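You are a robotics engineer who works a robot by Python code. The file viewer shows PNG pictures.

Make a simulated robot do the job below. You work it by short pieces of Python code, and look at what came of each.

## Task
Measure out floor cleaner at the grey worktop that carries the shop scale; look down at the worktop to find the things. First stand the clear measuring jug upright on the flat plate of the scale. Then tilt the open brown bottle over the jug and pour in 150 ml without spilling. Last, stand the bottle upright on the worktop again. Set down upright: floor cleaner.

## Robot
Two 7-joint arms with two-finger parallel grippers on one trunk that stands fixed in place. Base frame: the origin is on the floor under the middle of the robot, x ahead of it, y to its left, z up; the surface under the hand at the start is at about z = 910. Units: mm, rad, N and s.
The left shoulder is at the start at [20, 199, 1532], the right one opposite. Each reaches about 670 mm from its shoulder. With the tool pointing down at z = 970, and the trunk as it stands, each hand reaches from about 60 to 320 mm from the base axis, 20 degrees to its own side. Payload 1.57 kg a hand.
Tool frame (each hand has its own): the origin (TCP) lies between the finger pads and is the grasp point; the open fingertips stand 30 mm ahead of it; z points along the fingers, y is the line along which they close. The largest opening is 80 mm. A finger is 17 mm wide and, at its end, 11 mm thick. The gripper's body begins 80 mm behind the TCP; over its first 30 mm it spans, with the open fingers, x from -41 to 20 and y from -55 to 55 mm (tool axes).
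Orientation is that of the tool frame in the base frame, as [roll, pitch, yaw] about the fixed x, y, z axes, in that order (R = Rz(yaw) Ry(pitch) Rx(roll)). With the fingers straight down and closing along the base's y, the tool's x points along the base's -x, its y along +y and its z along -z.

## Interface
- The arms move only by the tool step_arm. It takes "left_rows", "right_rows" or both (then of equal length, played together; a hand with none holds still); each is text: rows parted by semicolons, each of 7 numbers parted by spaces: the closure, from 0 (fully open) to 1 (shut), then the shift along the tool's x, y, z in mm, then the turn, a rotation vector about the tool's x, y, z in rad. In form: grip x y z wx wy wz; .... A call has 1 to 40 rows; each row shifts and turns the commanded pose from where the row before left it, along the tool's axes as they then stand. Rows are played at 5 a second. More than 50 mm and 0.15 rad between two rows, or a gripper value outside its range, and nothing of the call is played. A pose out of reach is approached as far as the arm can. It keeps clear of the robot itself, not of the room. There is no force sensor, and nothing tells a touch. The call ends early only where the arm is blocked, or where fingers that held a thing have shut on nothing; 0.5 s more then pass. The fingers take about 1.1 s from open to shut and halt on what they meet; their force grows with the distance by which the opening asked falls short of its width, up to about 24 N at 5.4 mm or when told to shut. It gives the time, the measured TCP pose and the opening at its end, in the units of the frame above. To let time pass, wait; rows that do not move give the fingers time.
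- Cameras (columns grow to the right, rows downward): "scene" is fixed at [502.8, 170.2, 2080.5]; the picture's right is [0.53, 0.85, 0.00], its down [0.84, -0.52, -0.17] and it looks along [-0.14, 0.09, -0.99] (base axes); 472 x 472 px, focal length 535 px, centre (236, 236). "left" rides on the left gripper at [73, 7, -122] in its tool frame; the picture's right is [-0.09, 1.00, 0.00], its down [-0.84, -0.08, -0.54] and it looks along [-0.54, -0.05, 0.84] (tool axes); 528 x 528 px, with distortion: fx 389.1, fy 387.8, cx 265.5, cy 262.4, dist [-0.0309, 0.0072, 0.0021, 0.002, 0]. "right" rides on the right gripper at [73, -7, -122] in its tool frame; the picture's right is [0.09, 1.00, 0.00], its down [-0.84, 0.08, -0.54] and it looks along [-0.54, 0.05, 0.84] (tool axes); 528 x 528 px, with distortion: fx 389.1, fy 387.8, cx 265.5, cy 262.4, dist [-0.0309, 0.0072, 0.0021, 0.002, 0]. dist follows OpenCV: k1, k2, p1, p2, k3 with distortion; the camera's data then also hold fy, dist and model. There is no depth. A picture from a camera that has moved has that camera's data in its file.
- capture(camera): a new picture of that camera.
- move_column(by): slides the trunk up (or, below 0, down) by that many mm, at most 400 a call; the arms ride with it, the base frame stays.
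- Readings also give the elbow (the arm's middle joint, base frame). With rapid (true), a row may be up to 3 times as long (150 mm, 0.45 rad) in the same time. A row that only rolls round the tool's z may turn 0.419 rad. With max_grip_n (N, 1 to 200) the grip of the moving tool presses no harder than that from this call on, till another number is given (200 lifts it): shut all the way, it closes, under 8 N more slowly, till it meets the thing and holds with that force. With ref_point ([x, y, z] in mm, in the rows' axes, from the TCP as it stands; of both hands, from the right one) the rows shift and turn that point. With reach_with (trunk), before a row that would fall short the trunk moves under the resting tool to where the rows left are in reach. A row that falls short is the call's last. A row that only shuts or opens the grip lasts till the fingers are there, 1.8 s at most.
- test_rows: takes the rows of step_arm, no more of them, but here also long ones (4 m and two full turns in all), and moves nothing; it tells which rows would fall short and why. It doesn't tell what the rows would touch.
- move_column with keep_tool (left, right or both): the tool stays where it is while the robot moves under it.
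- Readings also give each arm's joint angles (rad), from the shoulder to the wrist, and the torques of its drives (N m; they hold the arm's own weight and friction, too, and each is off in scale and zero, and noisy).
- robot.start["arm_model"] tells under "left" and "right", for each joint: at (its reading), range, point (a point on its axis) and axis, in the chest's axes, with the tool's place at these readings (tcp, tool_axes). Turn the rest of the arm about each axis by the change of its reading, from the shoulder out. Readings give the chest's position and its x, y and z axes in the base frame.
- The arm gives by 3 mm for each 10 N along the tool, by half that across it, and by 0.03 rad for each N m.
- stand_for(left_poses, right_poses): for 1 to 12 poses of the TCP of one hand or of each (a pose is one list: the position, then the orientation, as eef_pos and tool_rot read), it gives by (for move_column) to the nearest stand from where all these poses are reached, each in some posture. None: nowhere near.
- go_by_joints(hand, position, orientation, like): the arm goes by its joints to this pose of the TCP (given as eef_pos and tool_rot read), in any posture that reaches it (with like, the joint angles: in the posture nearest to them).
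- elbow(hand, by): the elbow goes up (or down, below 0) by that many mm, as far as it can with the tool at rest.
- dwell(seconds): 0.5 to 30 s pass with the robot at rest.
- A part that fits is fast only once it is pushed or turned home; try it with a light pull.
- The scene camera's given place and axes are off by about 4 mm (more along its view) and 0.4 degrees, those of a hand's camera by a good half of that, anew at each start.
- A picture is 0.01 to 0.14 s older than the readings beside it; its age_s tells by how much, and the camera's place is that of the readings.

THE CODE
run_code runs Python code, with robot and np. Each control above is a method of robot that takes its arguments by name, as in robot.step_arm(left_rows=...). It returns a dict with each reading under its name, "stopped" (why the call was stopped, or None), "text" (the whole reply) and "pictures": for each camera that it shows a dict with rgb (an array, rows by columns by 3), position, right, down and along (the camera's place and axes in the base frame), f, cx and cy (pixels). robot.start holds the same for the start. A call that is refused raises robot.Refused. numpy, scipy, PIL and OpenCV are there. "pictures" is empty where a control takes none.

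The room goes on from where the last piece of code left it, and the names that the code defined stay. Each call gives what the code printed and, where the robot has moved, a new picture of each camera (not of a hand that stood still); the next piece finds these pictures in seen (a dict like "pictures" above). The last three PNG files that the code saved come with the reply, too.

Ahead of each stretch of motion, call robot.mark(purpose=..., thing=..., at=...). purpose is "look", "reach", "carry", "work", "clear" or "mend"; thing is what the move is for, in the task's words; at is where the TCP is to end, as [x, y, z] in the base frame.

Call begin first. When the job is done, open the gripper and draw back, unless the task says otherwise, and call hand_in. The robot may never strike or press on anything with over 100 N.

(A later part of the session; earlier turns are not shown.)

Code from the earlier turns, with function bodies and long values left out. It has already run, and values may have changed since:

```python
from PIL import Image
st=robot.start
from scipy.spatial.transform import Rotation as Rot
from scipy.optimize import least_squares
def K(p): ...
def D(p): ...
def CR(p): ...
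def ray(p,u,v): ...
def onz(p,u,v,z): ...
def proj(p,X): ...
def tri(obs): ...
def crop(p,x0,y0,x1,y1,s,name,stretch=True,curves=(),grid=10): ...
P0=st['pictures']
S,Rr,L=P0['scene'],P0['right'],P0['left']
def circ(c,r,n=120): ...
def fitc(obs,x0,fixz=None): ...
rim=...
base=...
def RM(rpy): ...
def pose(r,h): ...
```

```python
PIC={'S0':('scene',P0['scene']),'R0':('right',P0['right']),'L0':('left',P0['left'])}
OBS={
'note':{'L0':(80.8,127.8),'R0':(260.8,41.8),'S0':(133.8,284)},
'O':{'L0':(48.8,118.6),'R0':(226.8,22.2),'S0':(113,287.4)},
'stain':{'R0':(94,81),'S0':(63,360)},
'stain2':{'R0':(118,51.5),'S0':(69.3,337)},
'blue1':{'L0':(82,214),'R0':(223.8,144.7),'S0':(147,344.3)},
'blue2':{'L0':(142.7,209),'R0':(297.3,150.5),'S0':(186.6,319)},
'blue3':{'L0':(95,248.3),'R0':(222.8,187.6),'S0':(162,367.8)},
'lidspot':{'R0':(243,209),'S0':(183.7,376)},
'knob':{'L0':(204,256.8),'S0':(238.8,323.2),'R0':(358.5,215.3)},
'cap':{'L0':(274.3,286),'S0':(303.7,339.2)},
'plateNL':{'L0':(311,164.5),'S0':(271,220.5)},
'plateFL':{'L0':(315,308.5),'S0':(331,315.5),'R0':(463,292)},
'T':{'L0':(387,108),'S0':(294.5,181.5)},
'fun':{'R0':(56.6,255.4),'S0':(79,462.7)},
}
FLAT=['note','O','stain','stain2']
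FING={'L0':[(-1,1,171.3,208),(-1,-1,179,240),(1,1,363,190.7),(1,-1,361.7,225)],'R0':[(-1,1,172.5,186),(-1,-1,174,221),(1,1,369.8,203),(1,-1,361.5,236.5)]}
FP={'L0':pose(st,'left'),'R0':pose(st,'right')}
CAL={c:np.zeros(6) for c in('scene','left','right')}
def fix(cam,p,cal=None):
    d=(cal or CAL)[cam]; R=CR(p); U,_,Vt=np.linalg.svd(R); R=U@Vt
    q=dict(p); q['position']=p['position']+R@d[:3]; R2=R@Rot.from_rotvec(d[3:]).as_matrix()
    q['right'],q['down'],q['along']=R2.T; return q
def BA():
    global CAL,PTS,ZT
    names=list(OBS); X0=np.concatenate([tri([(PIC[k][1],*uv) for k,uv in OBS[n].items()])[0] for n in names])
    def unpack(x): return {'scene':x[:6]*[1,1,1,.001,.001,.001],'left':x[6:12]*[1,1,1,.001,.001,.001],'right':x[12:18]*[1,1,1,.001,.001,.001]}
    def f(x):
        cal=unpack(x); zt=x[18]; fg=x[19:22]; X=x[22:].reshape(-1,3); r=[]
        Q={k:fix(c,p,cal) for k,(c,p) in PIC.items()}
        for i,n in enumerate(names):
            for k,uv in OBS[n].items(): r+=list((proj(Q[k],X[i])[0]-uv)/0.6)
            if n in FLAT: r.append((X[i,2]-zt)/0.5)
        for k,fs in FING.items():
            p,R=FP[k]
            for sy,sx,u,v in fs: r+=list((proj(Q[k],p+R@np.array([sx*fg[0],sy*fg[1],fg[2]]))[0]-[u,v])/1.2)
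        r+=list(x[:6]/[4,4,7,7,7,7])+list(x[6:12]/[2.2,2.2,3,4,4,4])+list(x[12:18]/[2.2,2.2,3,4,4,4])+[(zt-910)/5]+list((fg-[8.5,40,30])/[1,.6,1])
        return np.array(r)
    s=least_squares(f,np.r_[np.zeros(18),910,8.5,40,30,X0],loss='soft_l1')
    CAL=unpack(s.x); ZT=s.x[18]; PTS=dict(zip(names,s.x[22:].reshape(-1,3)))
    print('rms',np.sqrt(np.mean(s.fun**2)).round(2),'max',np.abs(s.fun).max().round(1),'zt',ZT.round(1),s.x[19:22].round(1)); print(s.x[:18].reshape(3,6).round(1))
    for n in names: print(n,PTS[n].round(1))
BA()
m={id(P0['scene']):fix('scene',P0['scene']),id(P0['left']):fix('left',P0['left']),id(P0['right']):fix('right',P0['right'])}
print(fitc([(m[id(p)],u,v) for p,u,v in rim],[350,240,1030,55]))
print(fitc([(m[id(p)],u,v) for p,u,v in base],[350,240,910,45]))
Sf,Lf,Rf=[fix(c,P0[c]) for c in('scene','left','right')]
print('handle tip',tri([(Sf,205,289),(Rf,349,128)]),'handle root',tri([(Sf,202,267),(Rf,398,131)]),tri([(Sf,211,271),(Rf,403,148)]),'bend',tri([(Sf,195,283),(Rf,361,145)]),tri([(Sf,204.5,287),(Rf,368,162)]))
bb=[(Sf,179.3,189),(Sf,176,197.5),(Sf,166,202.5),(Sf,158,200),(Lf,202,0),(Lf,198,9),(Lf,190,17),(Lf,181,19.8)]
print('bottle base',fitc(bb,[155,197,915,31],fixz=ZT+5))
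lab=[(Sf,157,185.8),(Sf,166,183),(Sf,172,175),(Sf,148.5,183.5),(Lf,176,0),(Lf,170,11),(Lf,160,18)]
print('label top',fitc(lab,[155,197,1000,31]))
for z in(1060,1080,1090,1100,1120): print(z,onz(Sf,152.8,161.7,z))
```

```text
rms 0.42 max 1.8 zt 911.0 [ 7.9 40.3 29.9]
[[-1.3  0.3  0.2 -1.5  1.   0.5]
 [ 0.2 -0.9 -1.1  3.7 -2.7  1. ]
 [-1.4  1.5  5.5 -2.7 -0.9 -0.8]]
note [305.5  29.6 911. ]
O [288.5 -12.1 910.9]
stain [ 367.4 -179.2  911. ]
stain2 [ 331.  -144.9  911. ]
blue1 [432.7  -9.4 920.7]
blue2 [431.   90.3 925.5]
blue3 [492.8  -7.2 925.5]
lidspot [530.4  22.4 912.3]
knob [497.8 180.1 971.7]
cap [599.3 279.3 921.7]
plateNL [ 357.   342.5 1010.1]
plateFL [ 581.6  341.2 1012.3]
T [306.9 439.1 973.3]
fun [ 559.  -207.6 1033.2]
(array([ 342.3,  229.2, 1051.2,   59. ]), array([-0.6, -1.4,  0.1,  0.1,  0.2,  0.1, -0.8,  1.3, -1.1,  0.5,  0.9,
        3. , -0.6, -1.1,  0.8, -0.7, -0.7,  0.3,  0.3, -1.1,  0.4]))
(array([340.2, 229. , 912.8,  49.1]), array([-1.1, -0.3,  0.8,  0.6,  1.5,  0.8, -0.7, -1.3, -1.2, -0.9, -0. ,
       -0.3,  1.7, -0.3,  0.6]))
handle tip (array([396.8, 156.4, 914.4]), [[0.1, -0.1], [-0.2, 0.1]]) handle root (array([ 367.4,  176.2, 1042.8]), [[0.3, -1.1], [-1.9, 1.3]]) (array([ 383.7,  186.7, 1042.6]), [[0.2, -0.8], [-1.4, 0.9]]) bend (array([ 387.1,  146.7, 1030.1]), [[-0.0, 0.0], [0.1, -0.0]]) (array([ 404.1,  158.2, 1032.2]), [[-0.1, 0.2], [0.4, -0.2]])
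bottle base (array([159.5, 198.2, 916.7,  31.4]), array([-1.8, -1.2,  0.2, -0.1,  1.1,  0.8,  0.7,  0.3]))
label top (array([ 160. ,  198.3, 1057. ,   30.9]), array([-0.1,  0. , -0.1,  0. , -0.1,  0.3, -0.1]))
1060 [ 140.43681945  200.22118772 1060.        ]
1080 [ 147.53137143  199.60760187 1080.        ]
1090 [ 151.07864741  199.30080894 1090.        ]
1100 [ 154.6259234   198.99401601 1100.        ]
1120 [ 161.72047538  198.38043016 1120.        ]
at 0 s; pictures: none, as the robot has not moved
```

```python
AM=st['arm_model']
def fk(h,q,cz,allp=False):
    a=AM[h]; R=np.eye(3); t=np.zeros(3); pts=[]
    for i in range(7):
        pt=np.array(a['point'][i]); ax=np.array(a['axis'][i]); ax=ax/np.linalg.norm(ax)
        pts.append(R@pt+t+[0,0,cz])
        Ri=Rot.from_rotvec(ax*(q[i]-a['at'][i])).as_matrix()
        t=R@(pt-Ri@pt)+t; R=R@Ri
    p=R@np.array(a['tcp'])+t+[0,0,cz]; Rt=R@np.array(a['tool_axes']).T
    return (p,Rt,np.array(pts)) if allp else (p,Rt)
def ik(h,p,R,cz,q0,w=0.3):
    rg=np.array(AM[h]['range']); q0=np.clip(q0,rg[:,0]+.02,rg[:,1]-.02)
    def f(q):
        pp,RR=fk(h,q,cz); return np.r_[pp-p,300*Rot.from_matrix(R.T@RR).as_rotvec(),w*(q-q0)]
    s=least_squares(f,q0,bounds=(rg[:,0],rg[:,1])); return s.x,np.linalg.norm(s.fun[:6]),np.minimum(s.x-rg[:,0],rg[:,1]-s.x).min()
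def rot(ax,deg): 
    ax=np.array(ax,float); return Rot.from_rotvec(ax/np.linalg.norm(ax)*np.radians(deg)).as_matrix()
def rpy(R): return Rot.from_matrix(R).as_euler('xyz')
def hv(deg): return np.array([np.cos(np.radians(deg)),np.sin(np.radians(deg)),0])
DOWN=np.diag([-1.,1,-1]); Z=np.array([0,0,1.])
SIDE=np.array([[0,0,1.],[0,-1,0],[1,0,0]])  # tool x up, z ahead
def side(yaw,pitch): return rot(Z,yaw)@rot([0,1,0],pitch)@SIDE
JUG=np.array([341.5,229,911.]); JDEST=np.array([440,440,1011.]); BOT=np.array([159.7,198.3,911.])
Rj=rot(Z,-53)@rot([1,0,0],4.0)@DOWN
print(Rj.round(2))
gj=hv(217)*56.8+Z*126
poses={'jug':(JUG+gj,Rj),'jugup':(JUG+gj+Z*125,Rj),'jugover':(JDEST+gj+Z*25,Rj),'jugset':(JDEST+gj,Rj),'jugout':(JDEST+gj+Z*65,Rj)}
for yaw in(-60,-40,-20):
    Rb=side(yaw,10); poses[f'pre{yaw}']=(BOT+Z*90-Rb[:,2]*90,Rb); poses[f'bot{yaw}']=(BOT+Z*90,Rb)
for th in(0,45,75,100):
    Rp=rot([1,0,0],th)@side(-20,10); ax=rot([1,0,0],th)@Z
    poses[f'pour{th}']=(JDEST+[0,20,175]-ax*112+(np.array([0,80,80]) if th==0 else 0),Rp)
for cz in(1410,1380,1350):
    q=np.array(st['left_joint angles']);print(cz)
    for n,(p,R) in poses.items():
        q,e,mg=ik('left',p,R,cz,q); print('  ',n,p.round(0),q.round(2),round(e,1),round(mg,2),fk('left',q,cz,True)[2][3].round(0))
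sel=['jug','jugup','jugset','jugout','pre-40','bot-40','pour0','pour45','pour75','pour100']
print(robot.stand_for(left_poses=[list(map(float,np.r_[poses[n][0],rpy(poses[n][1])])) for n in sel])['text'])
```

```text
[[-0.6   0.8   0.06]
 [ 0.8   0.6   0.04]
 [ 0.    0.07 -1.  ]]
1410
   jug [ 296.  195. 1037.] [ 0.82  0.84 -1.31  1.9   0.93 -1.43  0.12] 0.0 0.57 [ 154.  360. 1293.]
   jugup [ 296.  195. 1162.] [ 1.07  0.92 -1.15  2.14  1.26 -1.75  0.2 ] 0.0 0.25 [ 170.  374. 1341.]
   jugover [ 395.  406. 1162.] [ 1.19  1.01 -1.1   1.14  1.28 -1.57 -0.85] 0.0 0.44 [ 161.  389. 1367.]
   jugset [ 395.  406. 1137.] [ 1.14  0.99 -1.11  1.11  1.28 -1.5  -0.86] 0.0 0.51 [ 161.  387. 1357.]
   jugout [ 395.  406. 1202.] [ 1.29  1.02 -1.08  1.16  1.29 -1.68 -0.85] 0.0 0.32 [ 163.  391. 1381.]
   pre-60 [ 115.  275. 1017.] [-0.51  0.84 -0.38  0.88  2.86 -1.51  0.43] 0.0 0.0 [ -40.  371. 1253.]
   bot-60 [ 160.  198. 1001.] [-0.46  0.76 -0.42  1.15  2.8  -1.17  0.49] 0.0 0.07 [ -39.  356. 1237.]
   pre-40 [  92.  255. 1017.] [-0.88  0.58 -0.01  1.16  2.86 -1.29  0.39] 0.0 0.0 [-117.  330. 1262.]
   bot-40 [ 160.  198. 1001.] [-0.72  0.51 -0.11  1.32  2.78 -1.    0.46] 0.0 0.08 [-100.  312. 1235.]
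   pre-20 [  76.  229. 1017.] [-1.02  0.22  0.13  1.32  2.86 -1.16  0.31] 0.0 0.0 [-164.  255. 1266.]
   bot-20 [ 160.  198. 1001.] [-0.84  0.19  0.05  1.42  2.8  -0.88  0.35] 0.0 0.06 [-137.  246. 1234.]
   pour0 [ 440.  540. 1154.] [ 0.65  0.97 -0.49  0.23  2.72 -1.16  1.21] 45.8 0.14 [ 127.  389. 1308.]
   pour45 [ 440.  539. 1107.] [ 0.64  0.9  -0.47  0.23  2.59 -0.89  0.49] 19.1 0.19 [ 133.  379. 1297.]
   pour75 [ 440.  568. 1157.] [ 0.46  1.06 -0.39  0.63  2.52 -0.55  0.26] 0.0 0.34 [  97.  403. 1308.]
   pour100 [ 440.  570. 1205.] [ 0.14  1.24 -0.27  1.11  2.46 -0.13  0.17] 0.0 0.4 [  56.  423. 1330.]
1380
   jug [ 296.  195. 1037.] [ 0.86  0.87 -1.27  1.98  0.99 -1.52  0.14] 0.0 0.49 [ 156.  366. 1273.]
   jugup [ 296.  195. 1162.] [ 1.14  0.91 -1.1   2.15  1.35 -1.83  0.22] 0.0 0.17 [ 175.  373. 1322.]
   jugover [ 395.  406. 1162.] [ 1.26  1.02 -1.09  1.16  1.29 -1.65 -0.84] 0.0 0.35 [ 162.  391. 1348.]
   jugset [ 395.  406. 1137.] [ 1.2   1.01 -1.1   1.15  1.28 -1.58 -0.85] 0.0 0.42 [ 161.  390. 1339.]
   jugout [ 395.  406. 1202.] [ 1.37  1.01 -1.07  1.15  1.29 -1.77 -0.85] 0.0 0.24 [ 166.  389. 1363.]
   pre-60 [ 115.  275. 1017.] [-0.74  0.91 -0.18  1.15  2.86 -1.4   0.49] 0.0 0.0 [ -62.  385. 1251.]
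   bot-60 [ 160.  198. 1001.] [-0.62  0.81 -0.27  1.38  2.77 -1.08  0.57] 0.0 0.1 [ -58.  368. 1228.]
   pre-40 [  92.  255. 1017.] [-1.04  0.59  0.09  1.39  2.86 -1.21  0.44] 0.0 0.0 [-136.  335. 1257.]
   bot-40 [ 160.  198. 1001.] [-0.85  0.54 -0.04  1.54  2.77 -0.91  0.51] 0.0 0.09 [-118.  321. 1225.]
   pre-20 [  76.  229. 1017.] [-1.15  0.22  0.17  1.53  2.86 -1.09  0.34] 0.0 0.0 [-182.  256. 1262.]
   bot-20 [ 160.  198. 1001.] [-0.95  0.21  0.07  1.63  2.79 -0.79  0.39] 0.0 0.07 [-155.  250. 1223.]
   pour0 [ 440.  540. 1154.] [ 0.7   0.98 -0.26  0.23  2.44 -1.2   1.29] 35.8 0.19 [ 129.  394. 1290.]
   pour45 [ 440.  539. 1107.] [ 0.69  0.92 -0.31  0.23  2.36 -0.94  0.58] 7.6 0.19 [ 136.  384. 1279.]
   pour75 [ 440.  568. 1157.] [ 0.34  1.13 -0.23  0.82  2.3  -0.51  0.51] 0.0 0.56 [  80.  412. 1286.]
   pour100 [ 440.  570. 1205.] [ 0.1   1.36 -0.28  1.2   2.24 -0.1   0.5 ] 0.0 0.62 [  51.  431. 1325.]
1350
   jug [ 296.  195. 1037.] [ 0.91  0.89 -1.22  2.05  1.07 -1.6   0.15] 0.0 0.41 [ 159.  370. 1254.]
   jugup [ 296.  195. 1162.] [ 1.21  0.89 -1.05  2.15  1.44 -1.91  0.24] 0.0 0.1 [ 182.  371. 1303.]
   jugover [ 395.  406. 1162.] [ 1.34  1.02 -1.08  1.16  1.29 -1.74 -0.85] 0.0 0.27 [ 165.  390. 1329.]
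   jugset [ 395.  406. 1137.] [ 1.28  1.02 -1.09  1.16  1.29 -1.67 -0.84] 0.0 0.34 [ 162.  391. 1320.]
   jugout [ 395.  406. 1202.] [ 1.46  0.99 -1.07  1.12  1.28 -1.85 -0.87] 0.0 0.16 [ 171.  386. 1346.]
   pre-60 [ 115.  275. 1017.] [-0.95  0.94  0.02  1.35  2.86 -1.34  0.55] 0.0 0.0 [ -79.  393. 1247.]
   bot-60 [ 160.  198. 1001.] [-0.78  0.86 -0.13  1.58  2.75 -1.02  0.64] 0.0 0.12 [ -73.  377. 1218.]
   pre-40 [  92.  255. 1017.] [-1.15  0.49  0.3   1.57  2.71 -1.2   0.61] 0.0 0.0 [-159.  318. 1243.]
   bot-40 [ 160.  198. 1001.] [-0.97  0.47  0.13  1.72  2.6  -0.89  0.69] 0.0 0.19 [-140.  309. 1208.]
   pre-20 [  76.  229. 1017.] [-1.15 -0.1   0.52  1.71  2.41 -1.21  0.73] 0.0 0.0 [-189.  188. 1232.]
   bot-20 [ 160.  198. 1001.] [-0.98 -0.1   0.39  1.81  2.25 -0.93  0.84] 0.0 0.17 [-165.  184. 1196.]
   pour0 [ 440.  540. 1154.] [ 0.76  0.99 -0.07  0.23  2.18 -1.25  1.37] 27.1 0.19 [ 131.  398. 1272.]
   pour45 [ 440.  539. 1107.] [ 0.57  0.96 -0.04  0.45  2.08 -0.93  0.78] 0.0 0.41 [ 118.  394. 1247.]
   pour75 [ 440.  568. 1157.] [ 0.26  1.11  0.02  0.94  1.93 -0.58  0.79] 0.0 0.91 [  72.  414. 1255.]
   pour100 [ 440.  570. 1205.] [-0.02  1.26  0.11  1.26  1.52 -0.3   1.05] 0.0 1.13 [  45.  428. 1280.]
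by: None
at 0 s; pictures: scene
```

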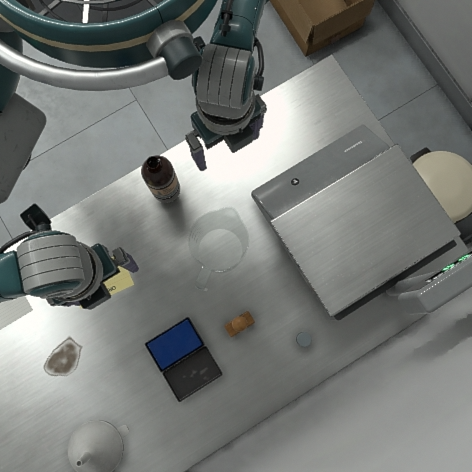

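```python
def _rv(ax,a):
    x,y,z=ax;Kx=np.array([[0,-z,y],[z,0,-x],[-y,x,0]]);return np.eye(3)+np.sin(a)*Kx+(1-np.cos(a))*Kx@Kx
_A={h:(np.array(AM[h]['point']),np.array(AM[h]['axis'])/np.linalg.norm(AM[h]['axis'],axis=1)[:,None],np.array(AM[h]['at']),np.array(AM[h]['tcp']),np.array(AM[h]['tool_axes']).T) for h in AM}
def fk(h,q,cz,allp=False):
    P,A,at,tcp,TA=_A[h];R=np.eye(3);t=np.array([0,0,cz*1.]);pts=[]
    for i in range(7):
        pts.append(R@P[i]+t);Ri=_rv(A[i],q[i]-at[i]);t=R@(P[i]-Ri@P[i])+t;R=R@Ri
    return (R@tcp+t,R@TA,np.array(pts)) if allp else (R@tcp+t,R@TA)
def ikm(h,p,R,cz,q0):
    rg=np.array(AM[h]['range']); q0=np.clip(q0,rg[:,0]+.02,rg[:,1]-.02)
    def f(q):
        pp,RR=fk(h,q,cz);E=R.T@RR; mg=np.minimum(q-rg[:,0],rg[:,1]-q)
        return np.r_[pp-p,150*(E-np.eye(3)).ravel(),3*np.exp(-mg*3)]
    s=least_squares(f,q0,bounds=(rg[:,0],rg[:,1]),max_nfev=80); return s.x,np.linalg.norm(s.fun[:12]),np.minimum(s.x-rg[:,0],rg[:,1]-s.x).min()
for cz in(1400,1370):
  for pitch in(10,20):
    for yaw in(-80,-60,-40,-20):
        Rb=side(yaw,pitch); out=[]
        for p in(BOT+Z*90-hv(yaw)*80+Z*60,BOT+Z*90,BOT+Z*230):
            q,e,mg=ikm('left',p,Rb,cz,np.array([-.6,.7,.2,1.4,2.2,-.9,.6])); out.append(f'{q.round(1)} e{e:.0f} m{mg:.2f}')
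        print(cz,pitch,yaw,*out)
```

```text
1400 10 -80 [-0.4  0.9 -0.   1.1  2.4 -1.7  0.8] e0 m0.32 [-0.3  0.7 -0.2  1.   2.3 -1.5  0.8] e0 m0.49 [-0.7  0.6  0.4  1.9  2.2 -1.5  1.4] e0 m0.45
1400 10 -60 [-0.8  0.5  0.5  1.4  2.2 -1.6  1. ] e0 m0.39 [-0.6  0.4  0.2  1.2  2.2 -1.4  0.8] e0 m0.60 [-0.8  0.2  0.7  2.   2.  -1.5  1.5] e0 m0.37
1400 10 -40 [-0.8  0.   0.8  1.6  2.1 -1.6  1. ] e0 m0.31 [-0.7  0.1  0.4  1.4  2.1 -1.2  0.8] e0 m0.45 [-0.9 -0.1  0.7  2.2  1.9 -1.4  1.4] e0 m0.24
1400 10 -20 [-1.  -0.2  0.7  1.7  2.2 -1.3  0.9] e0 m0.13 [-0.8 -0.1  0.4  1.5  2.3 -1.   0.7] e0 m0.33 [-1.1 -0.3  0.6  2.3  2.  -1.   1.2] e0 m0.02
1400 20 -80 [-0.6  0.9  0.2  1.3  2.3 -1.5  1. ] e0 m0.48 [-0.4  0.7 -0.1  1.3  2.1 -1.3  0.9] e0 m0.69 [-0.7  0.6  0.5  2.   2.  -1.5  1.5] e0 m0.42
1400 20 -60 [-0.8  0.4  0.7  1.6  2.  -1.6  1.2] e0 m0.36 [-0.7  0.4  0.3  1.5  1.9 -1.3  1.1] e0 m0.49 [-0.8  0.2  0.7  2.2  1.8 -1.5  1.6] e0 m0.32
1400 20 -40 [-0.9 -0.1  0.9  1.8  1.9 -1.5  1.2] e0 m0.29 [-0.8  0.1  0.4  1.7  1.9 -1.1  1.1] e0 m0.36 [-0.9 -0.2  0.8  2.4  1.7 -1.4  1.6] e0 m0.16
1400 20 -20 [-1.1 -0.3  0.7  1.9  2.  -1.2  1. ] e0 m0.07 [-0.9 -0.   0.3  1.7  2.2 -0.7  0.9] e0 m0.21 [-1.2 -0.4  0.6  2.5  1.7 -1.   1.5] e0 m0.00
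1370 10 -80 [-0.6  0.9  0.2  1.3  2.4 -1.7  0.9] e0 m0.34 [-0.4  0.7 -0.1  1.3  2.2 -1.5  0.9] e0 m0.53 [-0.7  0.6  0.5  2.   2.2 -1.6  1.5] e0 m0.43
1370 10 -60 [-0.8  0.4  0.7  1.5  2.2 -1.6  1.1] e0 m0.34 [-0.7  0.4  0.3  1.5  2.1 -1.4  1. ] e0 m0.50 [-0.8  0.2  0.8  2.2  2.  -1.5  1.6] e0 m0.36
1370 10 -40 [-0.9 -0.   0.9  1.7  2.  -1.6  1.1] e0 m0.27 [-0.8  0.1  0.5  1.6  2.1 -1.2  1. ] e0 m0.37 [-0.9 -0.2  0.8  2.3  1.9 -1.4  1.6] e0 m0.20
1370 10 -20 [-1.1 -0.3  0.8  1.9  2.2 -1.4  1. ] e0 m0.08 [-0.9 -0.1  0.4  1.7  2.3 -0.9  0.8] e0 m0.23 [-1.2 -0.4  0.6  2.4  2.  -1.1  1.4] e0 m0.00
1370 20 -80 [-0.7  0.8  0.4  1.5  2.2 -1.6  1.1] e0 m0.43 [-0.6  0.7  0.   1.5  2.1 -1.3  1.1] e0 m0.60 [-0.7  0.6  0.6  2.1  2.  -1.5  1.7] e0 m0.39
1370 20 -60 [-0.8  0.3  0.8  1.7  2.  -1.6  1.3] e0 m0.33 [-0.7  0.3  0.4  1.7  1.8 -1.3  1.2] e0 m0.44 [-0.8  0.2  0.8  2.3  1.9 -1.6  1.8] e0 m0.21
1370 20 -40 [-0.9 -0.1  1.   1.9  1.9 -1.6  1.3] e0 m0.26 [-0.8  0.   0.5  1.8  1.8 -1.2  1.2] e0 m0.31 [-0.9 -0.2  0.9  2.5  1.8 -1.4  1.8] e0 m0.04
1370 20 -20 [-1.1 -0.4  0.8  2.1  2.  -1.3  1.1] e0 m0.01 [-1.  -0.1  0.4  1.9  2.  -0.8  1. ] e0 m0.15 [-1.2 -0.4  0.7  2.5  1.8 -1.1  1.5] e11 m0.00
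at 0 s; pictures: none, as the robot has not moved
```

```python
from scipy.interpolate import PchipInterpolator
from scipy.spatial.transform import Slerp
def path(wps,v=30,w=0.11,n=None):
    P=np.array([a[0] for a in wps],float);Rs=Rot.from_matrix(np.array([a[1] for a in wps]));G=np.array([a[2] for a in wps],float)
    seg=[max(np.linalg.norm(P[i+1]-P[i])/v,(Rs[i].inv()*Rs[i+1]).magnitude()/w,1e-3) for i in range(len(P)-1)]
    s=np.r_[0,np.cumsum(seg)]; n=n or int(np.ceil(s[-1]))+3
    k=np.arange(n)+.5; vel=np.minimum(1,np.minimum(k,n-k)/3); u=np.minimum(np.cumsum(vel)/vel.sum()*s[-1],s[-1])
    return list(zip(PchipInterpolator(s,P)(u),Slerp(s,Rs)(u).as_matrix(),np.interp(u,s,G)))
def torows(p,R,pts):
    rows=[]
    for p2,R2,g in pts:
        d=R.T@(p2-p);wv=Rot.from_matrix(R.T@R2).as_rotvec()
        assert np.linalg.norm(d)<50 and np.linalg.norm(wv)<.15,(d,wv)
        rows.append(f'{g:.3f} '+' '.join(f'{x:.3f}' for x in d)+' '+' '.join(f'{x:.5f}' for x in wv));p,R=p2,R2
    return '; '.join(rows)
def show(r,h='left'):
    print('t',r['time_s'],'stop',r['stopped'],r[h+'_eef_pos'],r[h+'_tool_rot'],'open',r[h+'_opening'],'\n q',r[h+'_joint angles'],'tq',r[h+'_joint torques'],'elbow',r[h+'_elbow'],'chest',r.get('chest position'))
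def plan(wps,g0,**k):
    p,R=pose(last,'left'); return torows(p,R,path([(p,R,g0)]+wps,**k))
def go(rows,**k):
    global last
    last=robot.step_arm(left_rows=rows,**k); show(last); return last
pre=JUG+gj-Rj[:,2]*72
robot.mark(purpose='reach',thing='clear measuring jug',at=list(map(float,(JUG+gj).round())))
last=robot.move_column(by=-150); show(last)
rows=plan([(pre,Rj,0.45)],0)
t=robot.test_rows(left_rows=rows); print(t['text'])
```

```text
t 2.4 stop None [271.8, 296.1, 1199.2] [3.141, 0.0, -3.138] open 80.0 
 q [1.061, 1.312, -0.866, 2.117, 1.571, -1.815, 0.761] tq [4.76, 2.32, 3.49, 0.33, -0.1, 0.07, 0.04] elbow [98.5, 424.2, 1356.5] chest [0.5, -0.4, 1380.0]
every row is in reach
at 2 s; pictures: scene, right, left
```

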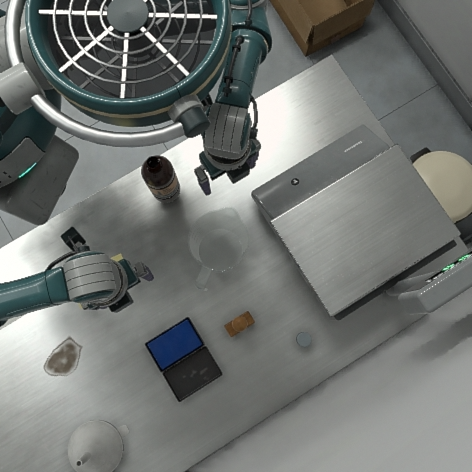

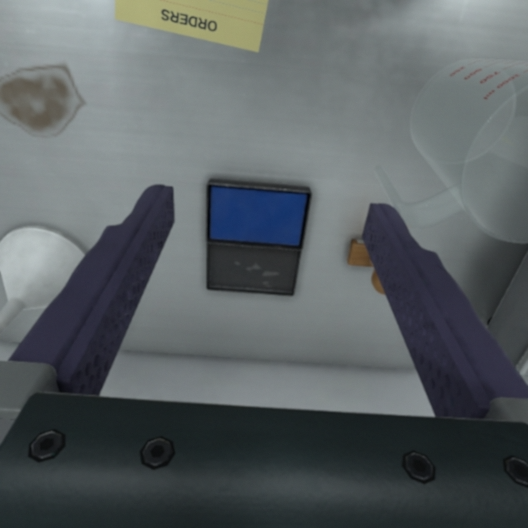

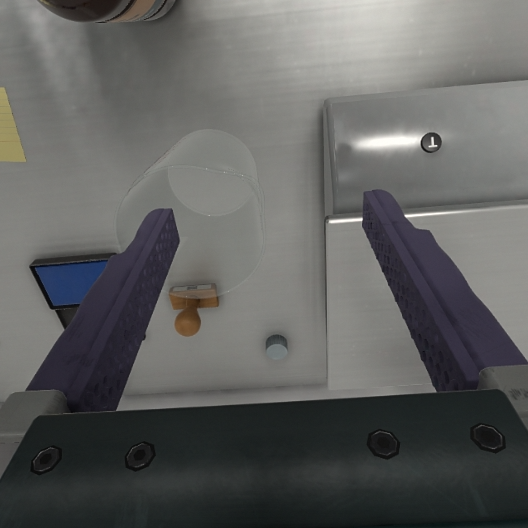

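```python
P1=dict(seen)
for k,c in(('S1','scene'),('R1','right'),('L1','left')): PIC[k]=(c,P1[c])
S1=fix('scene',P1['scene']);L1=fix('left',P1['left']);R1=fix('right',P1['right'])
Sx=dict(Sf);Sx['position']=Sf['position']-[0,0,151]
print('trunk plate',tri([(Sx,46,119),(S1,79,153)]),tri([(Sx,5,201),(S1,44,221)]))
def jugc(J): return [(circ(J+Z*140,59),(255,0,0)),(circ(J+Z*2,49),(0,0,255))]
pts=[(np.array(list(PTS.values())),(0,255,0))]
crop(L1,0,100,300,370,4,'a.png',stretch=(40,190),curves=jugc(JUG)+pts)
crop(R1,345,45,528,260,6,'b.png',stretch=(80,180),curves=jugc(JUG)+pts)
crop(L1,300,90,460,240,6,'c.png',stretch=False,curves=pts)
for n in PTS: print(n,proj(L1,PTS[n]).round(1),proj(R1,PTS[n]).round(1))
```

```text
trunk plate (array([ 123.7,   97.4, 1229.8]), [[0.7, -0.6], [-0.6, 0.5]]) (array([ 184.9,  -11.6, 1202.8]), [[0.4, -0.6], [-0.3, 0.5]])
note [[ 25.6 163. ]] [[258.2  50.5]]
O [[-17.4 151.5]] [[211.6  23.7]]
stain [[-114.8  229.7]] [[ 34.7 102.6]]
stain2 [[-106.7  199.6]] [[64.2 63.9]]
blue1 [[ 34.1 267.6]] [[209.9 185.1]]
blue2 [[109.4 262.3]] [[306.5 193.7]]
blue3 [[ 52.4 307.4]] [[210.4 238.1]]
lidspot [[ 87.3 320.9]] [[236.2 262. ]]
knob [[186.6 324.5]] [[386.9 279. ]]
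cap [[275.8 349.8]] [[431.2 326. ]]
plateNL [[327.8 221.7]] [[646.4 178.8]]
plateFL [[328.1 391. ]] [[520.4 374.2]]
T [[430.9 144.4]] [[757.2 116.4]]
fun [[-122.   416.9]] [[-14.2 337.4]]
at 2 s; pictures: a.png, b.png, c.png
```

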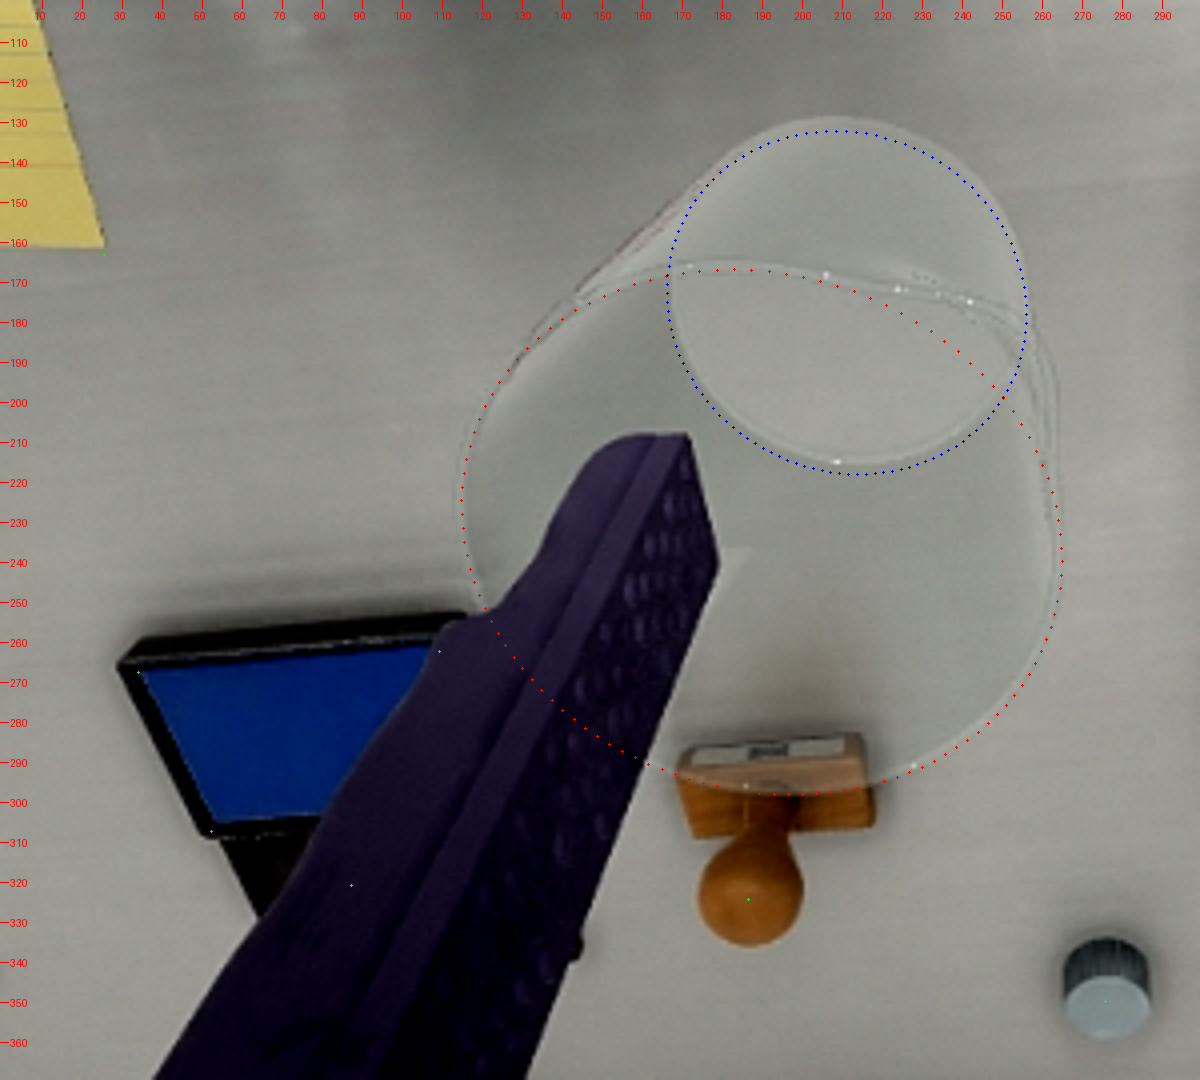

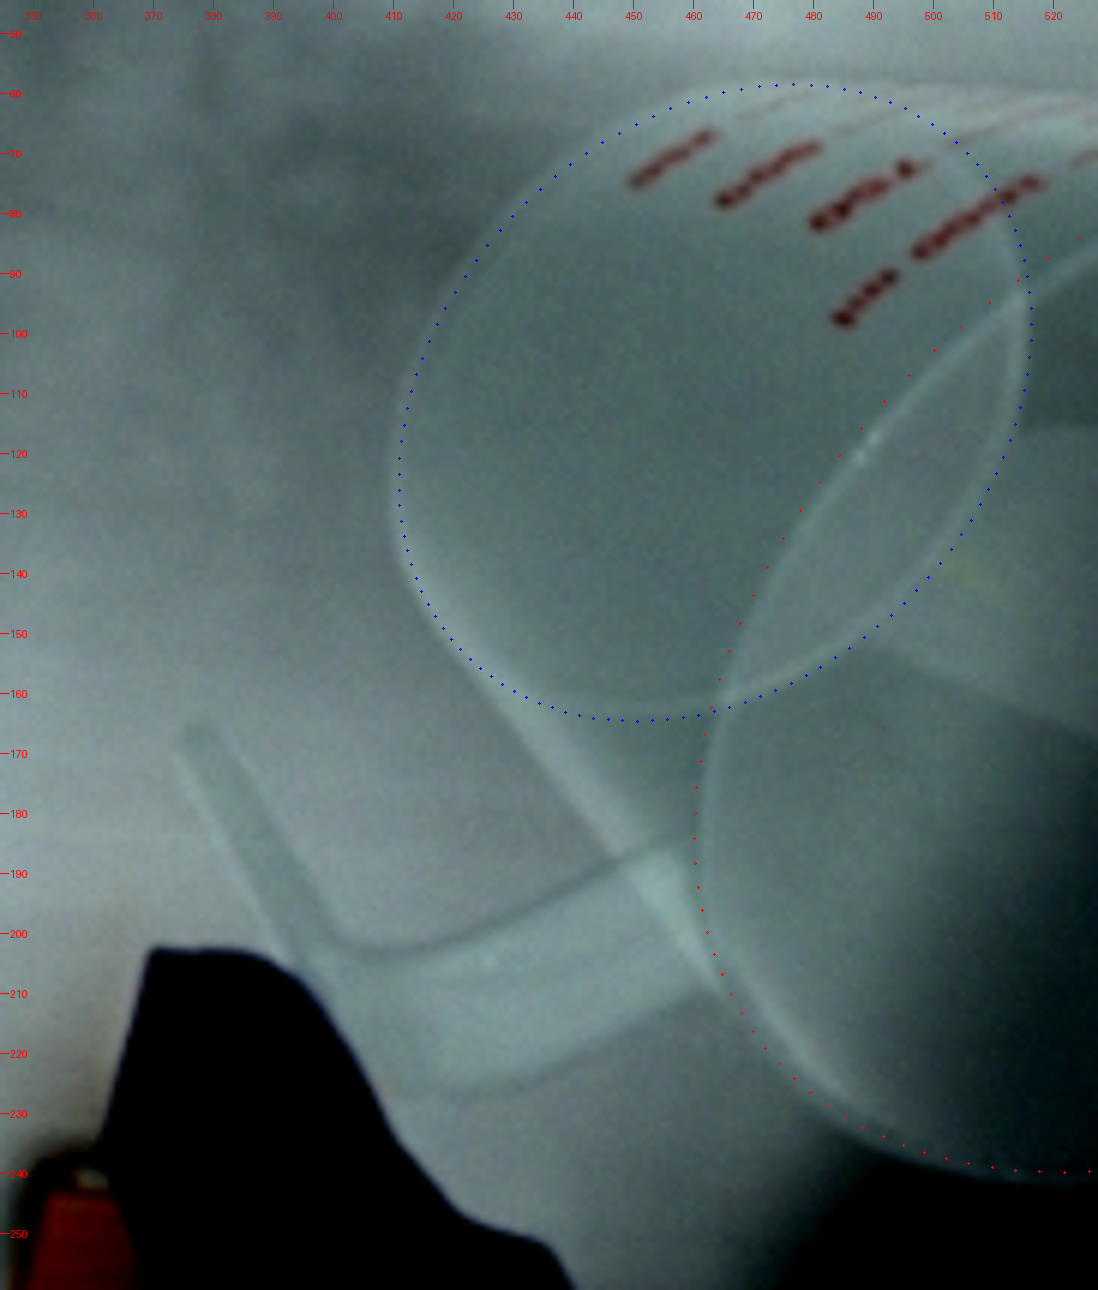

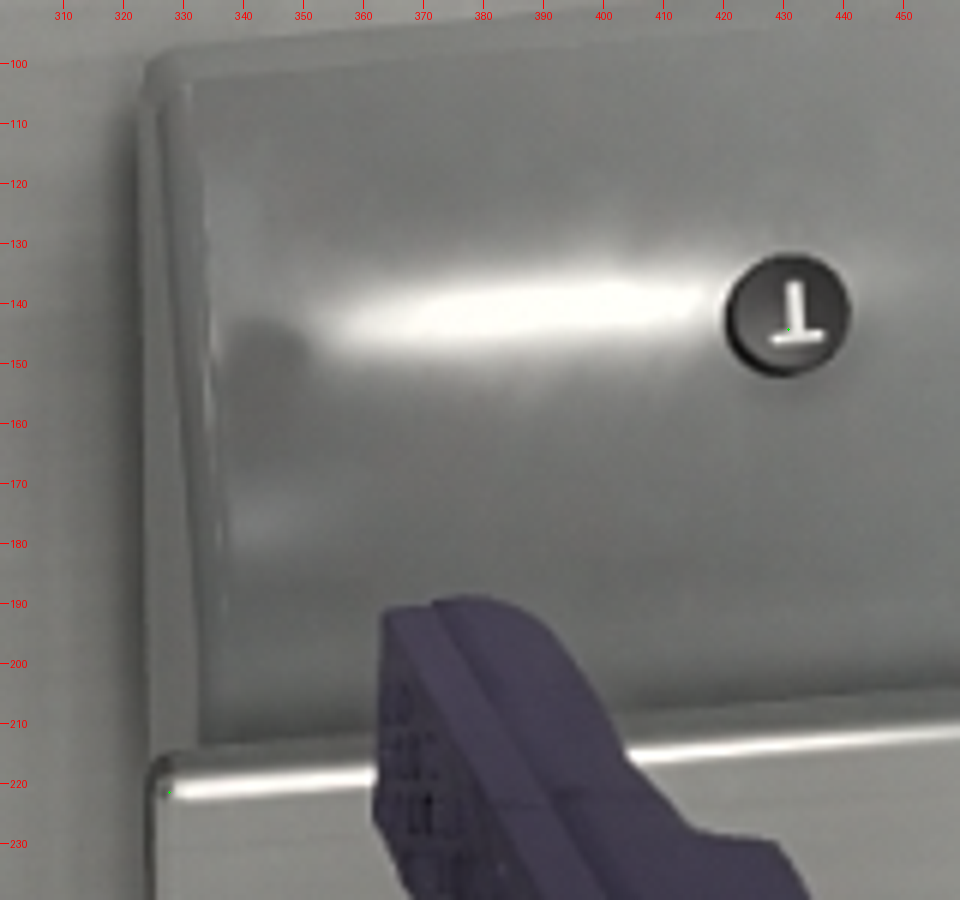

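```python
go(rows)
c=fix('left',last['pictures']['left']) if 'left' in last['pictures'] else fix('left',robot.capture(camera='left')['pictures']['left'])
print(list(last['pictures']))
crop(c,100,60,528,420,2,'a.png',stretch=(40,190),curves=jugc(JUG)+[(np.array([JUG+gj]),(0,255,0))],grid=20)
```

```text
t 5.2 stop None [290.8, 191.3, 1107.9] [3.073, -0.004, 2.216] open 44.0 
 q [0.965, 0.895, -1.127, 2.136, 1.166, -1.735, 0.195] tq [6.95, 1.33, 3.41, 0.91, -0.14, -0.07, 0.04] elbow [162.9, 371.7, 1294.1] chest [0.5, -0.4, 1380.0]
[]
at 5 s; pictures: scene, left, a.png
```

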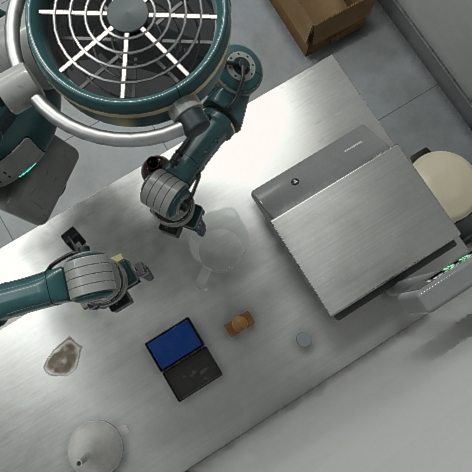

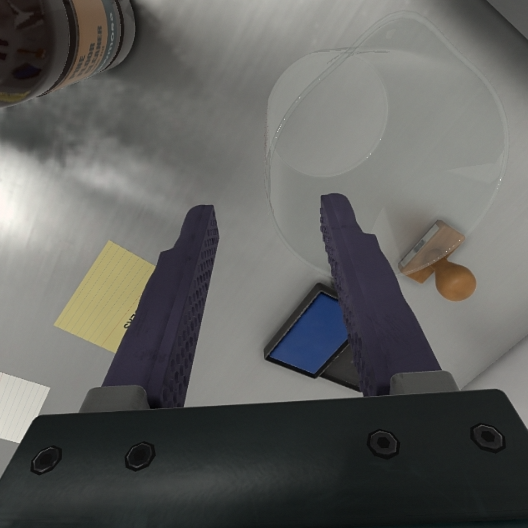

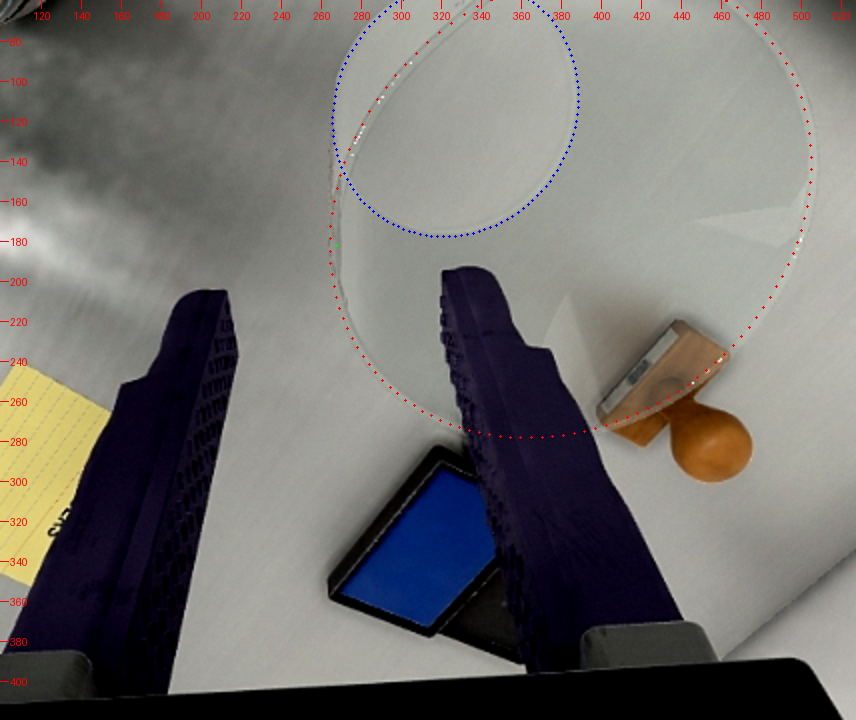

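```python
P2=dict(seen); PIC['L2']=('left',P2['left'])
gp=JUG+gj+hv(37)*0.5
rows=plan([(gp,Rj,0.65)],0.45,v=22)+'; 1 0 0 0 0 0 0'
go(rows)
Image.fromarray(P2['left']['rgb'][0:110,0:150]).rotate(-90,expand=True).resize((770,1050),Image.BICUBIC).save('a.png')
```

```text
t 6.6 stop stopped in row 6 (left hand): the arm was blocked; the commanded pose is now the measured one [300.6, 189.9, 1079.1] [3.048, 0.037, 2.218] open 28.8 
 q [0.894, 0.892, -1.157, 2.091, 1.052, -1.63, 0.166] tq [6.2, 2.3, 4.0, 1.54, -0.11, 0.0, 0.01] elbow [157.5, 369.2, 1280.2] chest [0.4, -0.2, 1379.0]
at 7 s; pictures: scene, left, a.png
```

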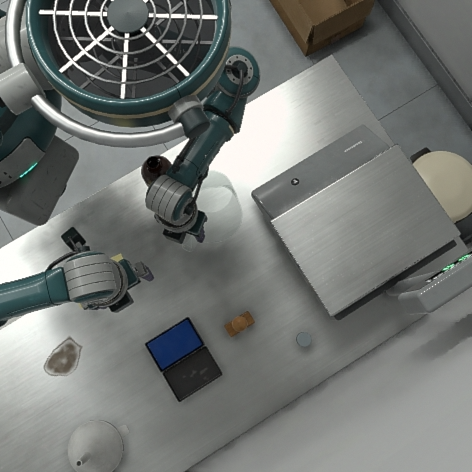

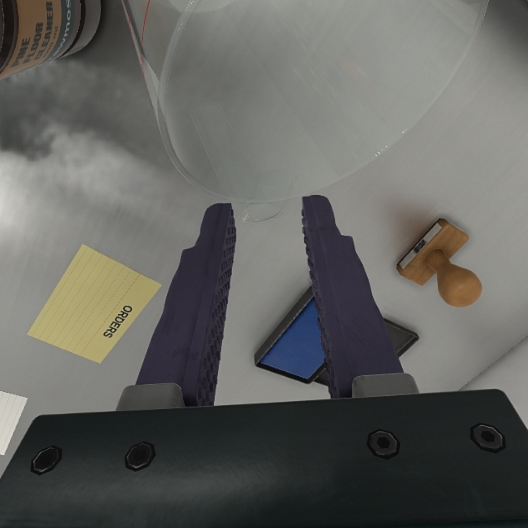

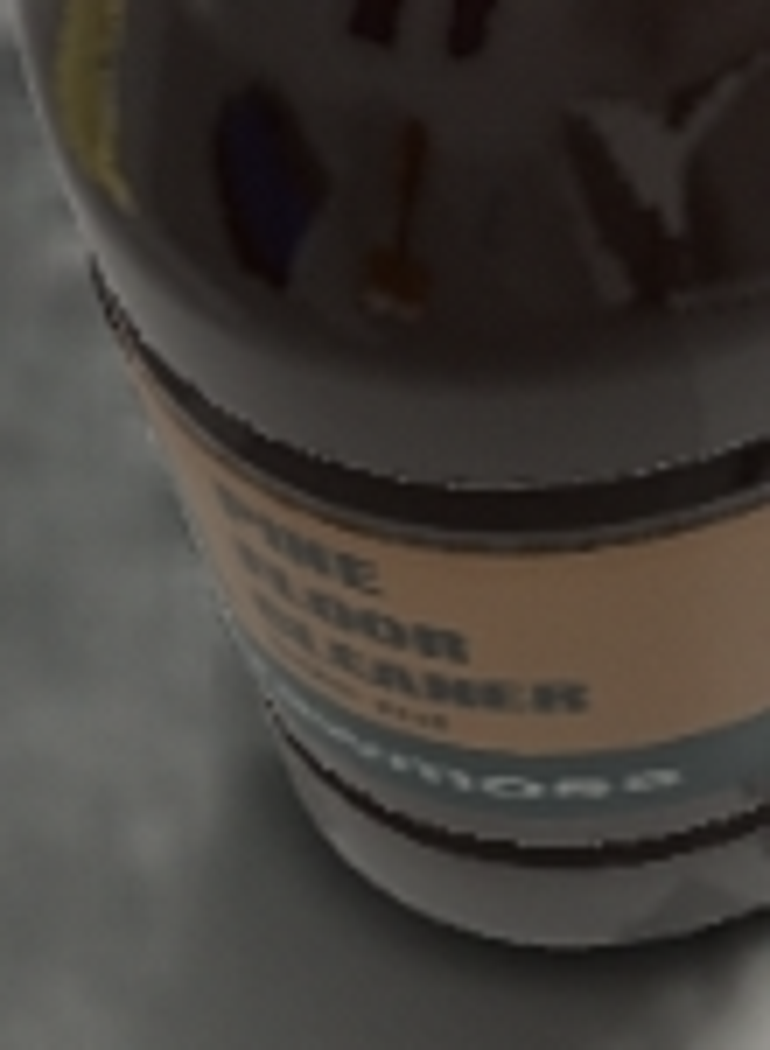

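```python
print(last['text'])
P3=dict(seen)
S3=fix('scene',P3['scene']);L3=fix('left',P3['left'])
rr=robot.capture(camera='right'); R3=fix('right',rr['pictures']['right']); print(rr['text'])
crop(S3,130,140,280,300,6,'a.png',stretch=False,curves=jugc(JUG))
crop(L3,100,0,528,300,3,'b.png',stretch=(60,170),curves=jugc(JUG),grid=20)
crop(R3,280,0,528,270,4,'c.png',stretch=(40,180),curves=jugc(JUG),grid=20)
```

```text
time_s: 6.6
left_eef_pos: [300.6, 189.9, 1079.1]
left_tool_rot: [3.048, 0.037, 2.218]
left_opening: 28.8
left_joint angles: [0.894, 0.892, -1.157, 2.091, 1.052, -1.63, 0.166]
left_joint torques: [6.2, 2.3, 4.0, 1.54, -0.11, 0.0, 0.01]
left_elbow: [157.5, 369.2, 1280.2]
right_eef_pos: [346.3, 41.6, 1180.6]
right_tool_rot: [-3.141, 0.0, 3.141]
right_opening: 80.4
right_joint angles: [1.485, -0.056, -1.393, 1.232, -1.714, 1.714, -1.871]
right_joint torques: [8.77, -1.1, 4.07, 0.64, 0.1, 0.09, 0.01]
right_elbow: [256.9, -160.1, 1363.7]
left joints allow a turn about the tool's z of: [3.316, -3.142]
trunk travel left (down, up): [-756.0, 484.0]
chest position: [0.4, -0.2, 1379.0]
chest axes: [[1.0, 0.0, 0.0001], [0.0, 1.0, -0.0001], [-0.0001, 0.0001, 1.0]]
stopped in row 6 (left hand): the arm was blocked; the commanded pose is now the measured one
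taken
at 7 s; pictures: a.png, b.png, c.png
```

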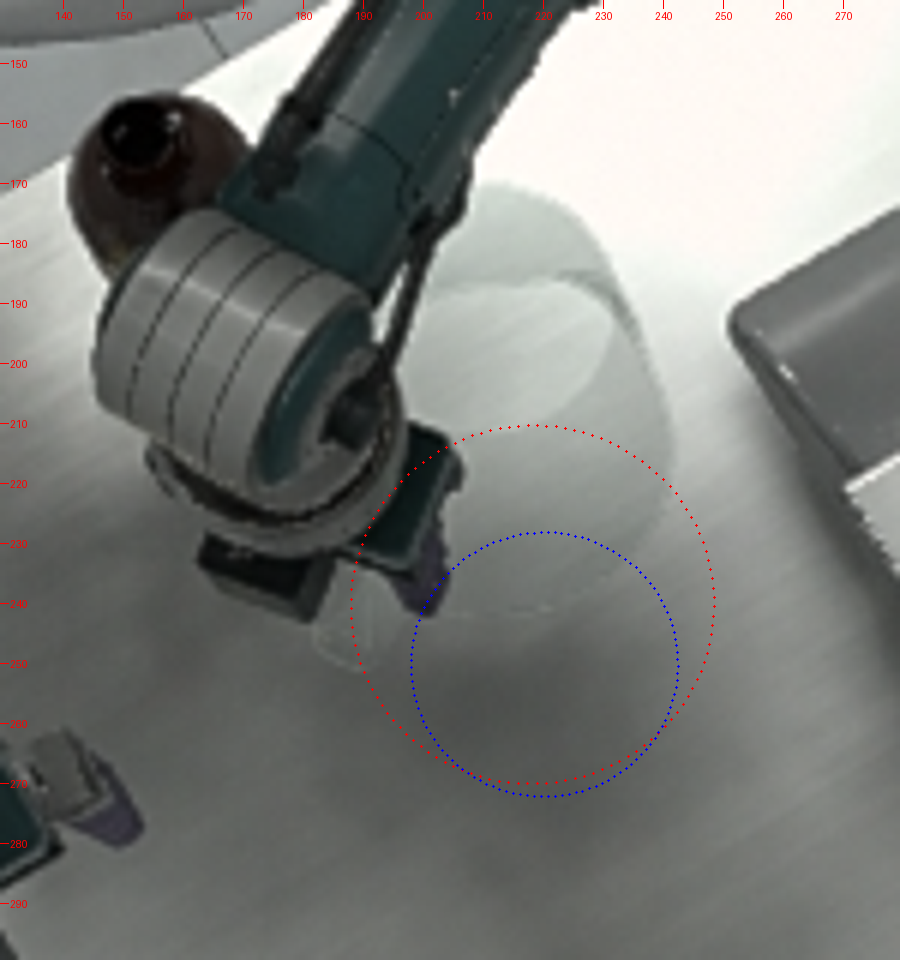

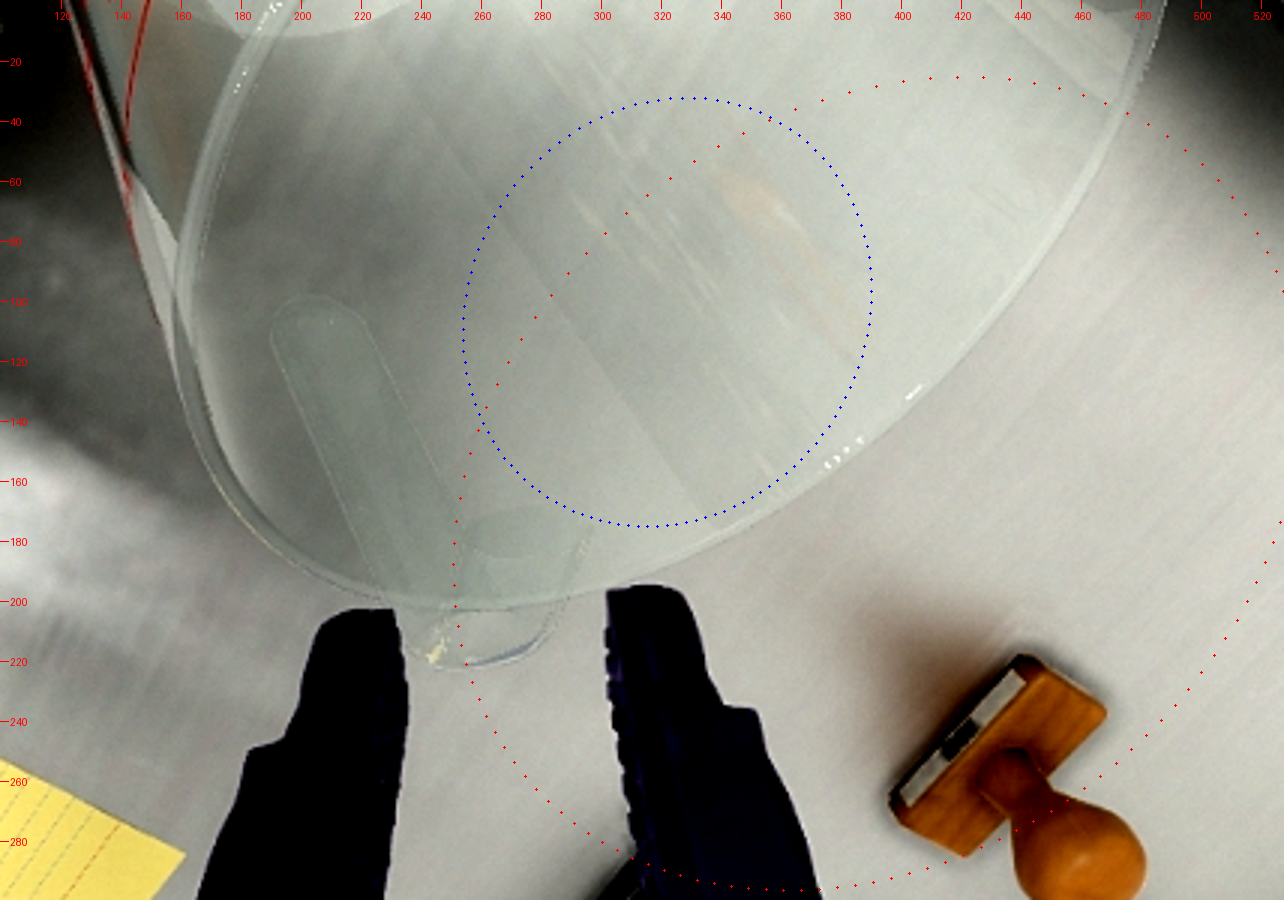

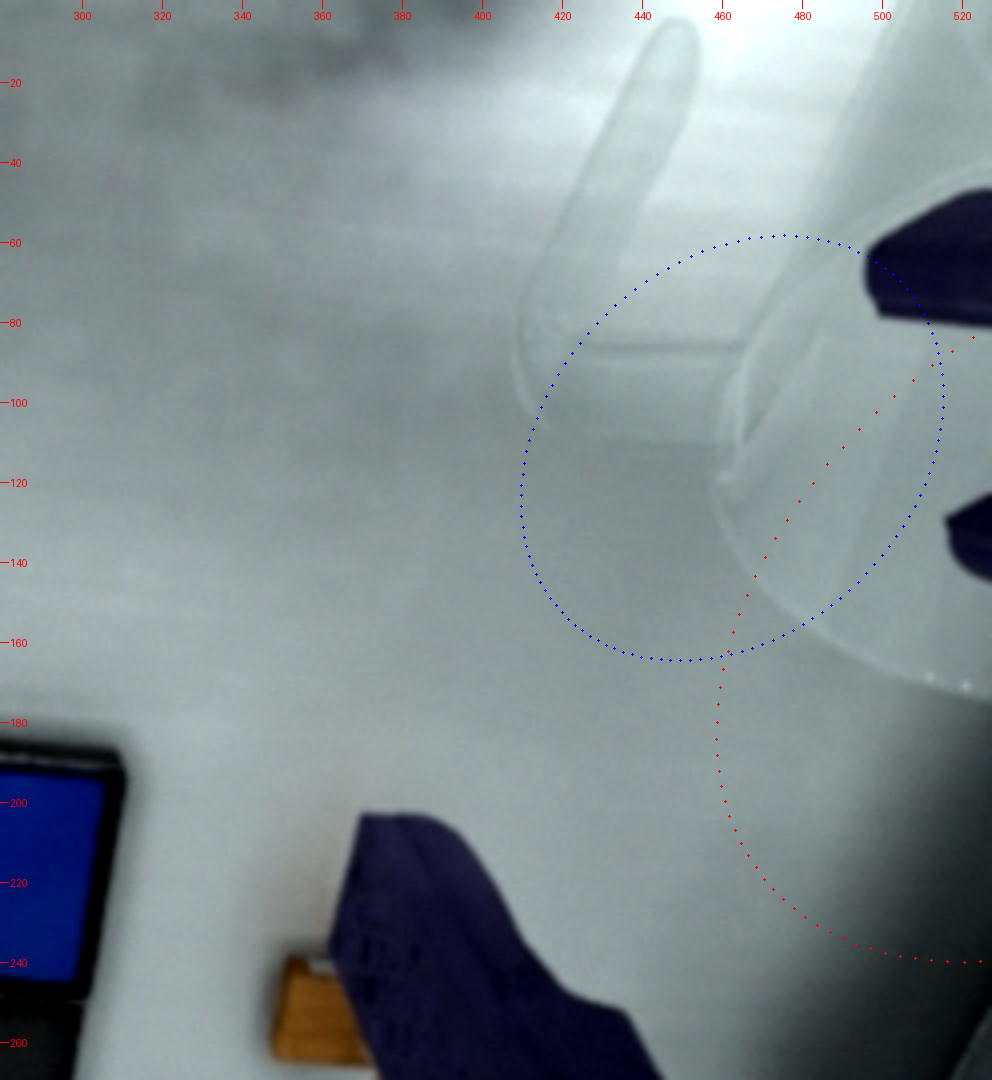

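```python
def cap(c): 
    r=robot.capture(camera=c); return r['pictures'][c]
P4={c:cap(c) for c in('scene','left','right')}
for c in('scene','left'): print(c,np.abs(P4[c]['rgb'].astype(float)-P3[c]['rgb']).mean(),P4[c]['position'],P3[c]['position'])
S4,L4,R4=[fix(c,P4[c]) for c in('scene','left','right')]
crop(S4,165,160,260,265,10,'a.png',stretch=(90,255))
crop(L4,100,0,528,260,3,'b.png',stretch=(70,170),grid=20)
crop(R4,380,0,528,190,6,'c.png',stretch=(90,190),grid=10)
```

```text
scene 2.4814648568419035 [ 502.8  170.2 2080.5] [ 502.8  170.2 2080.5]
left 5.3445008800122435 [ 252.3  248.1 1199.9] [ 251.5  248.5 1197.5]
at 7 s; pictures: a.png, b.png, c.png
```

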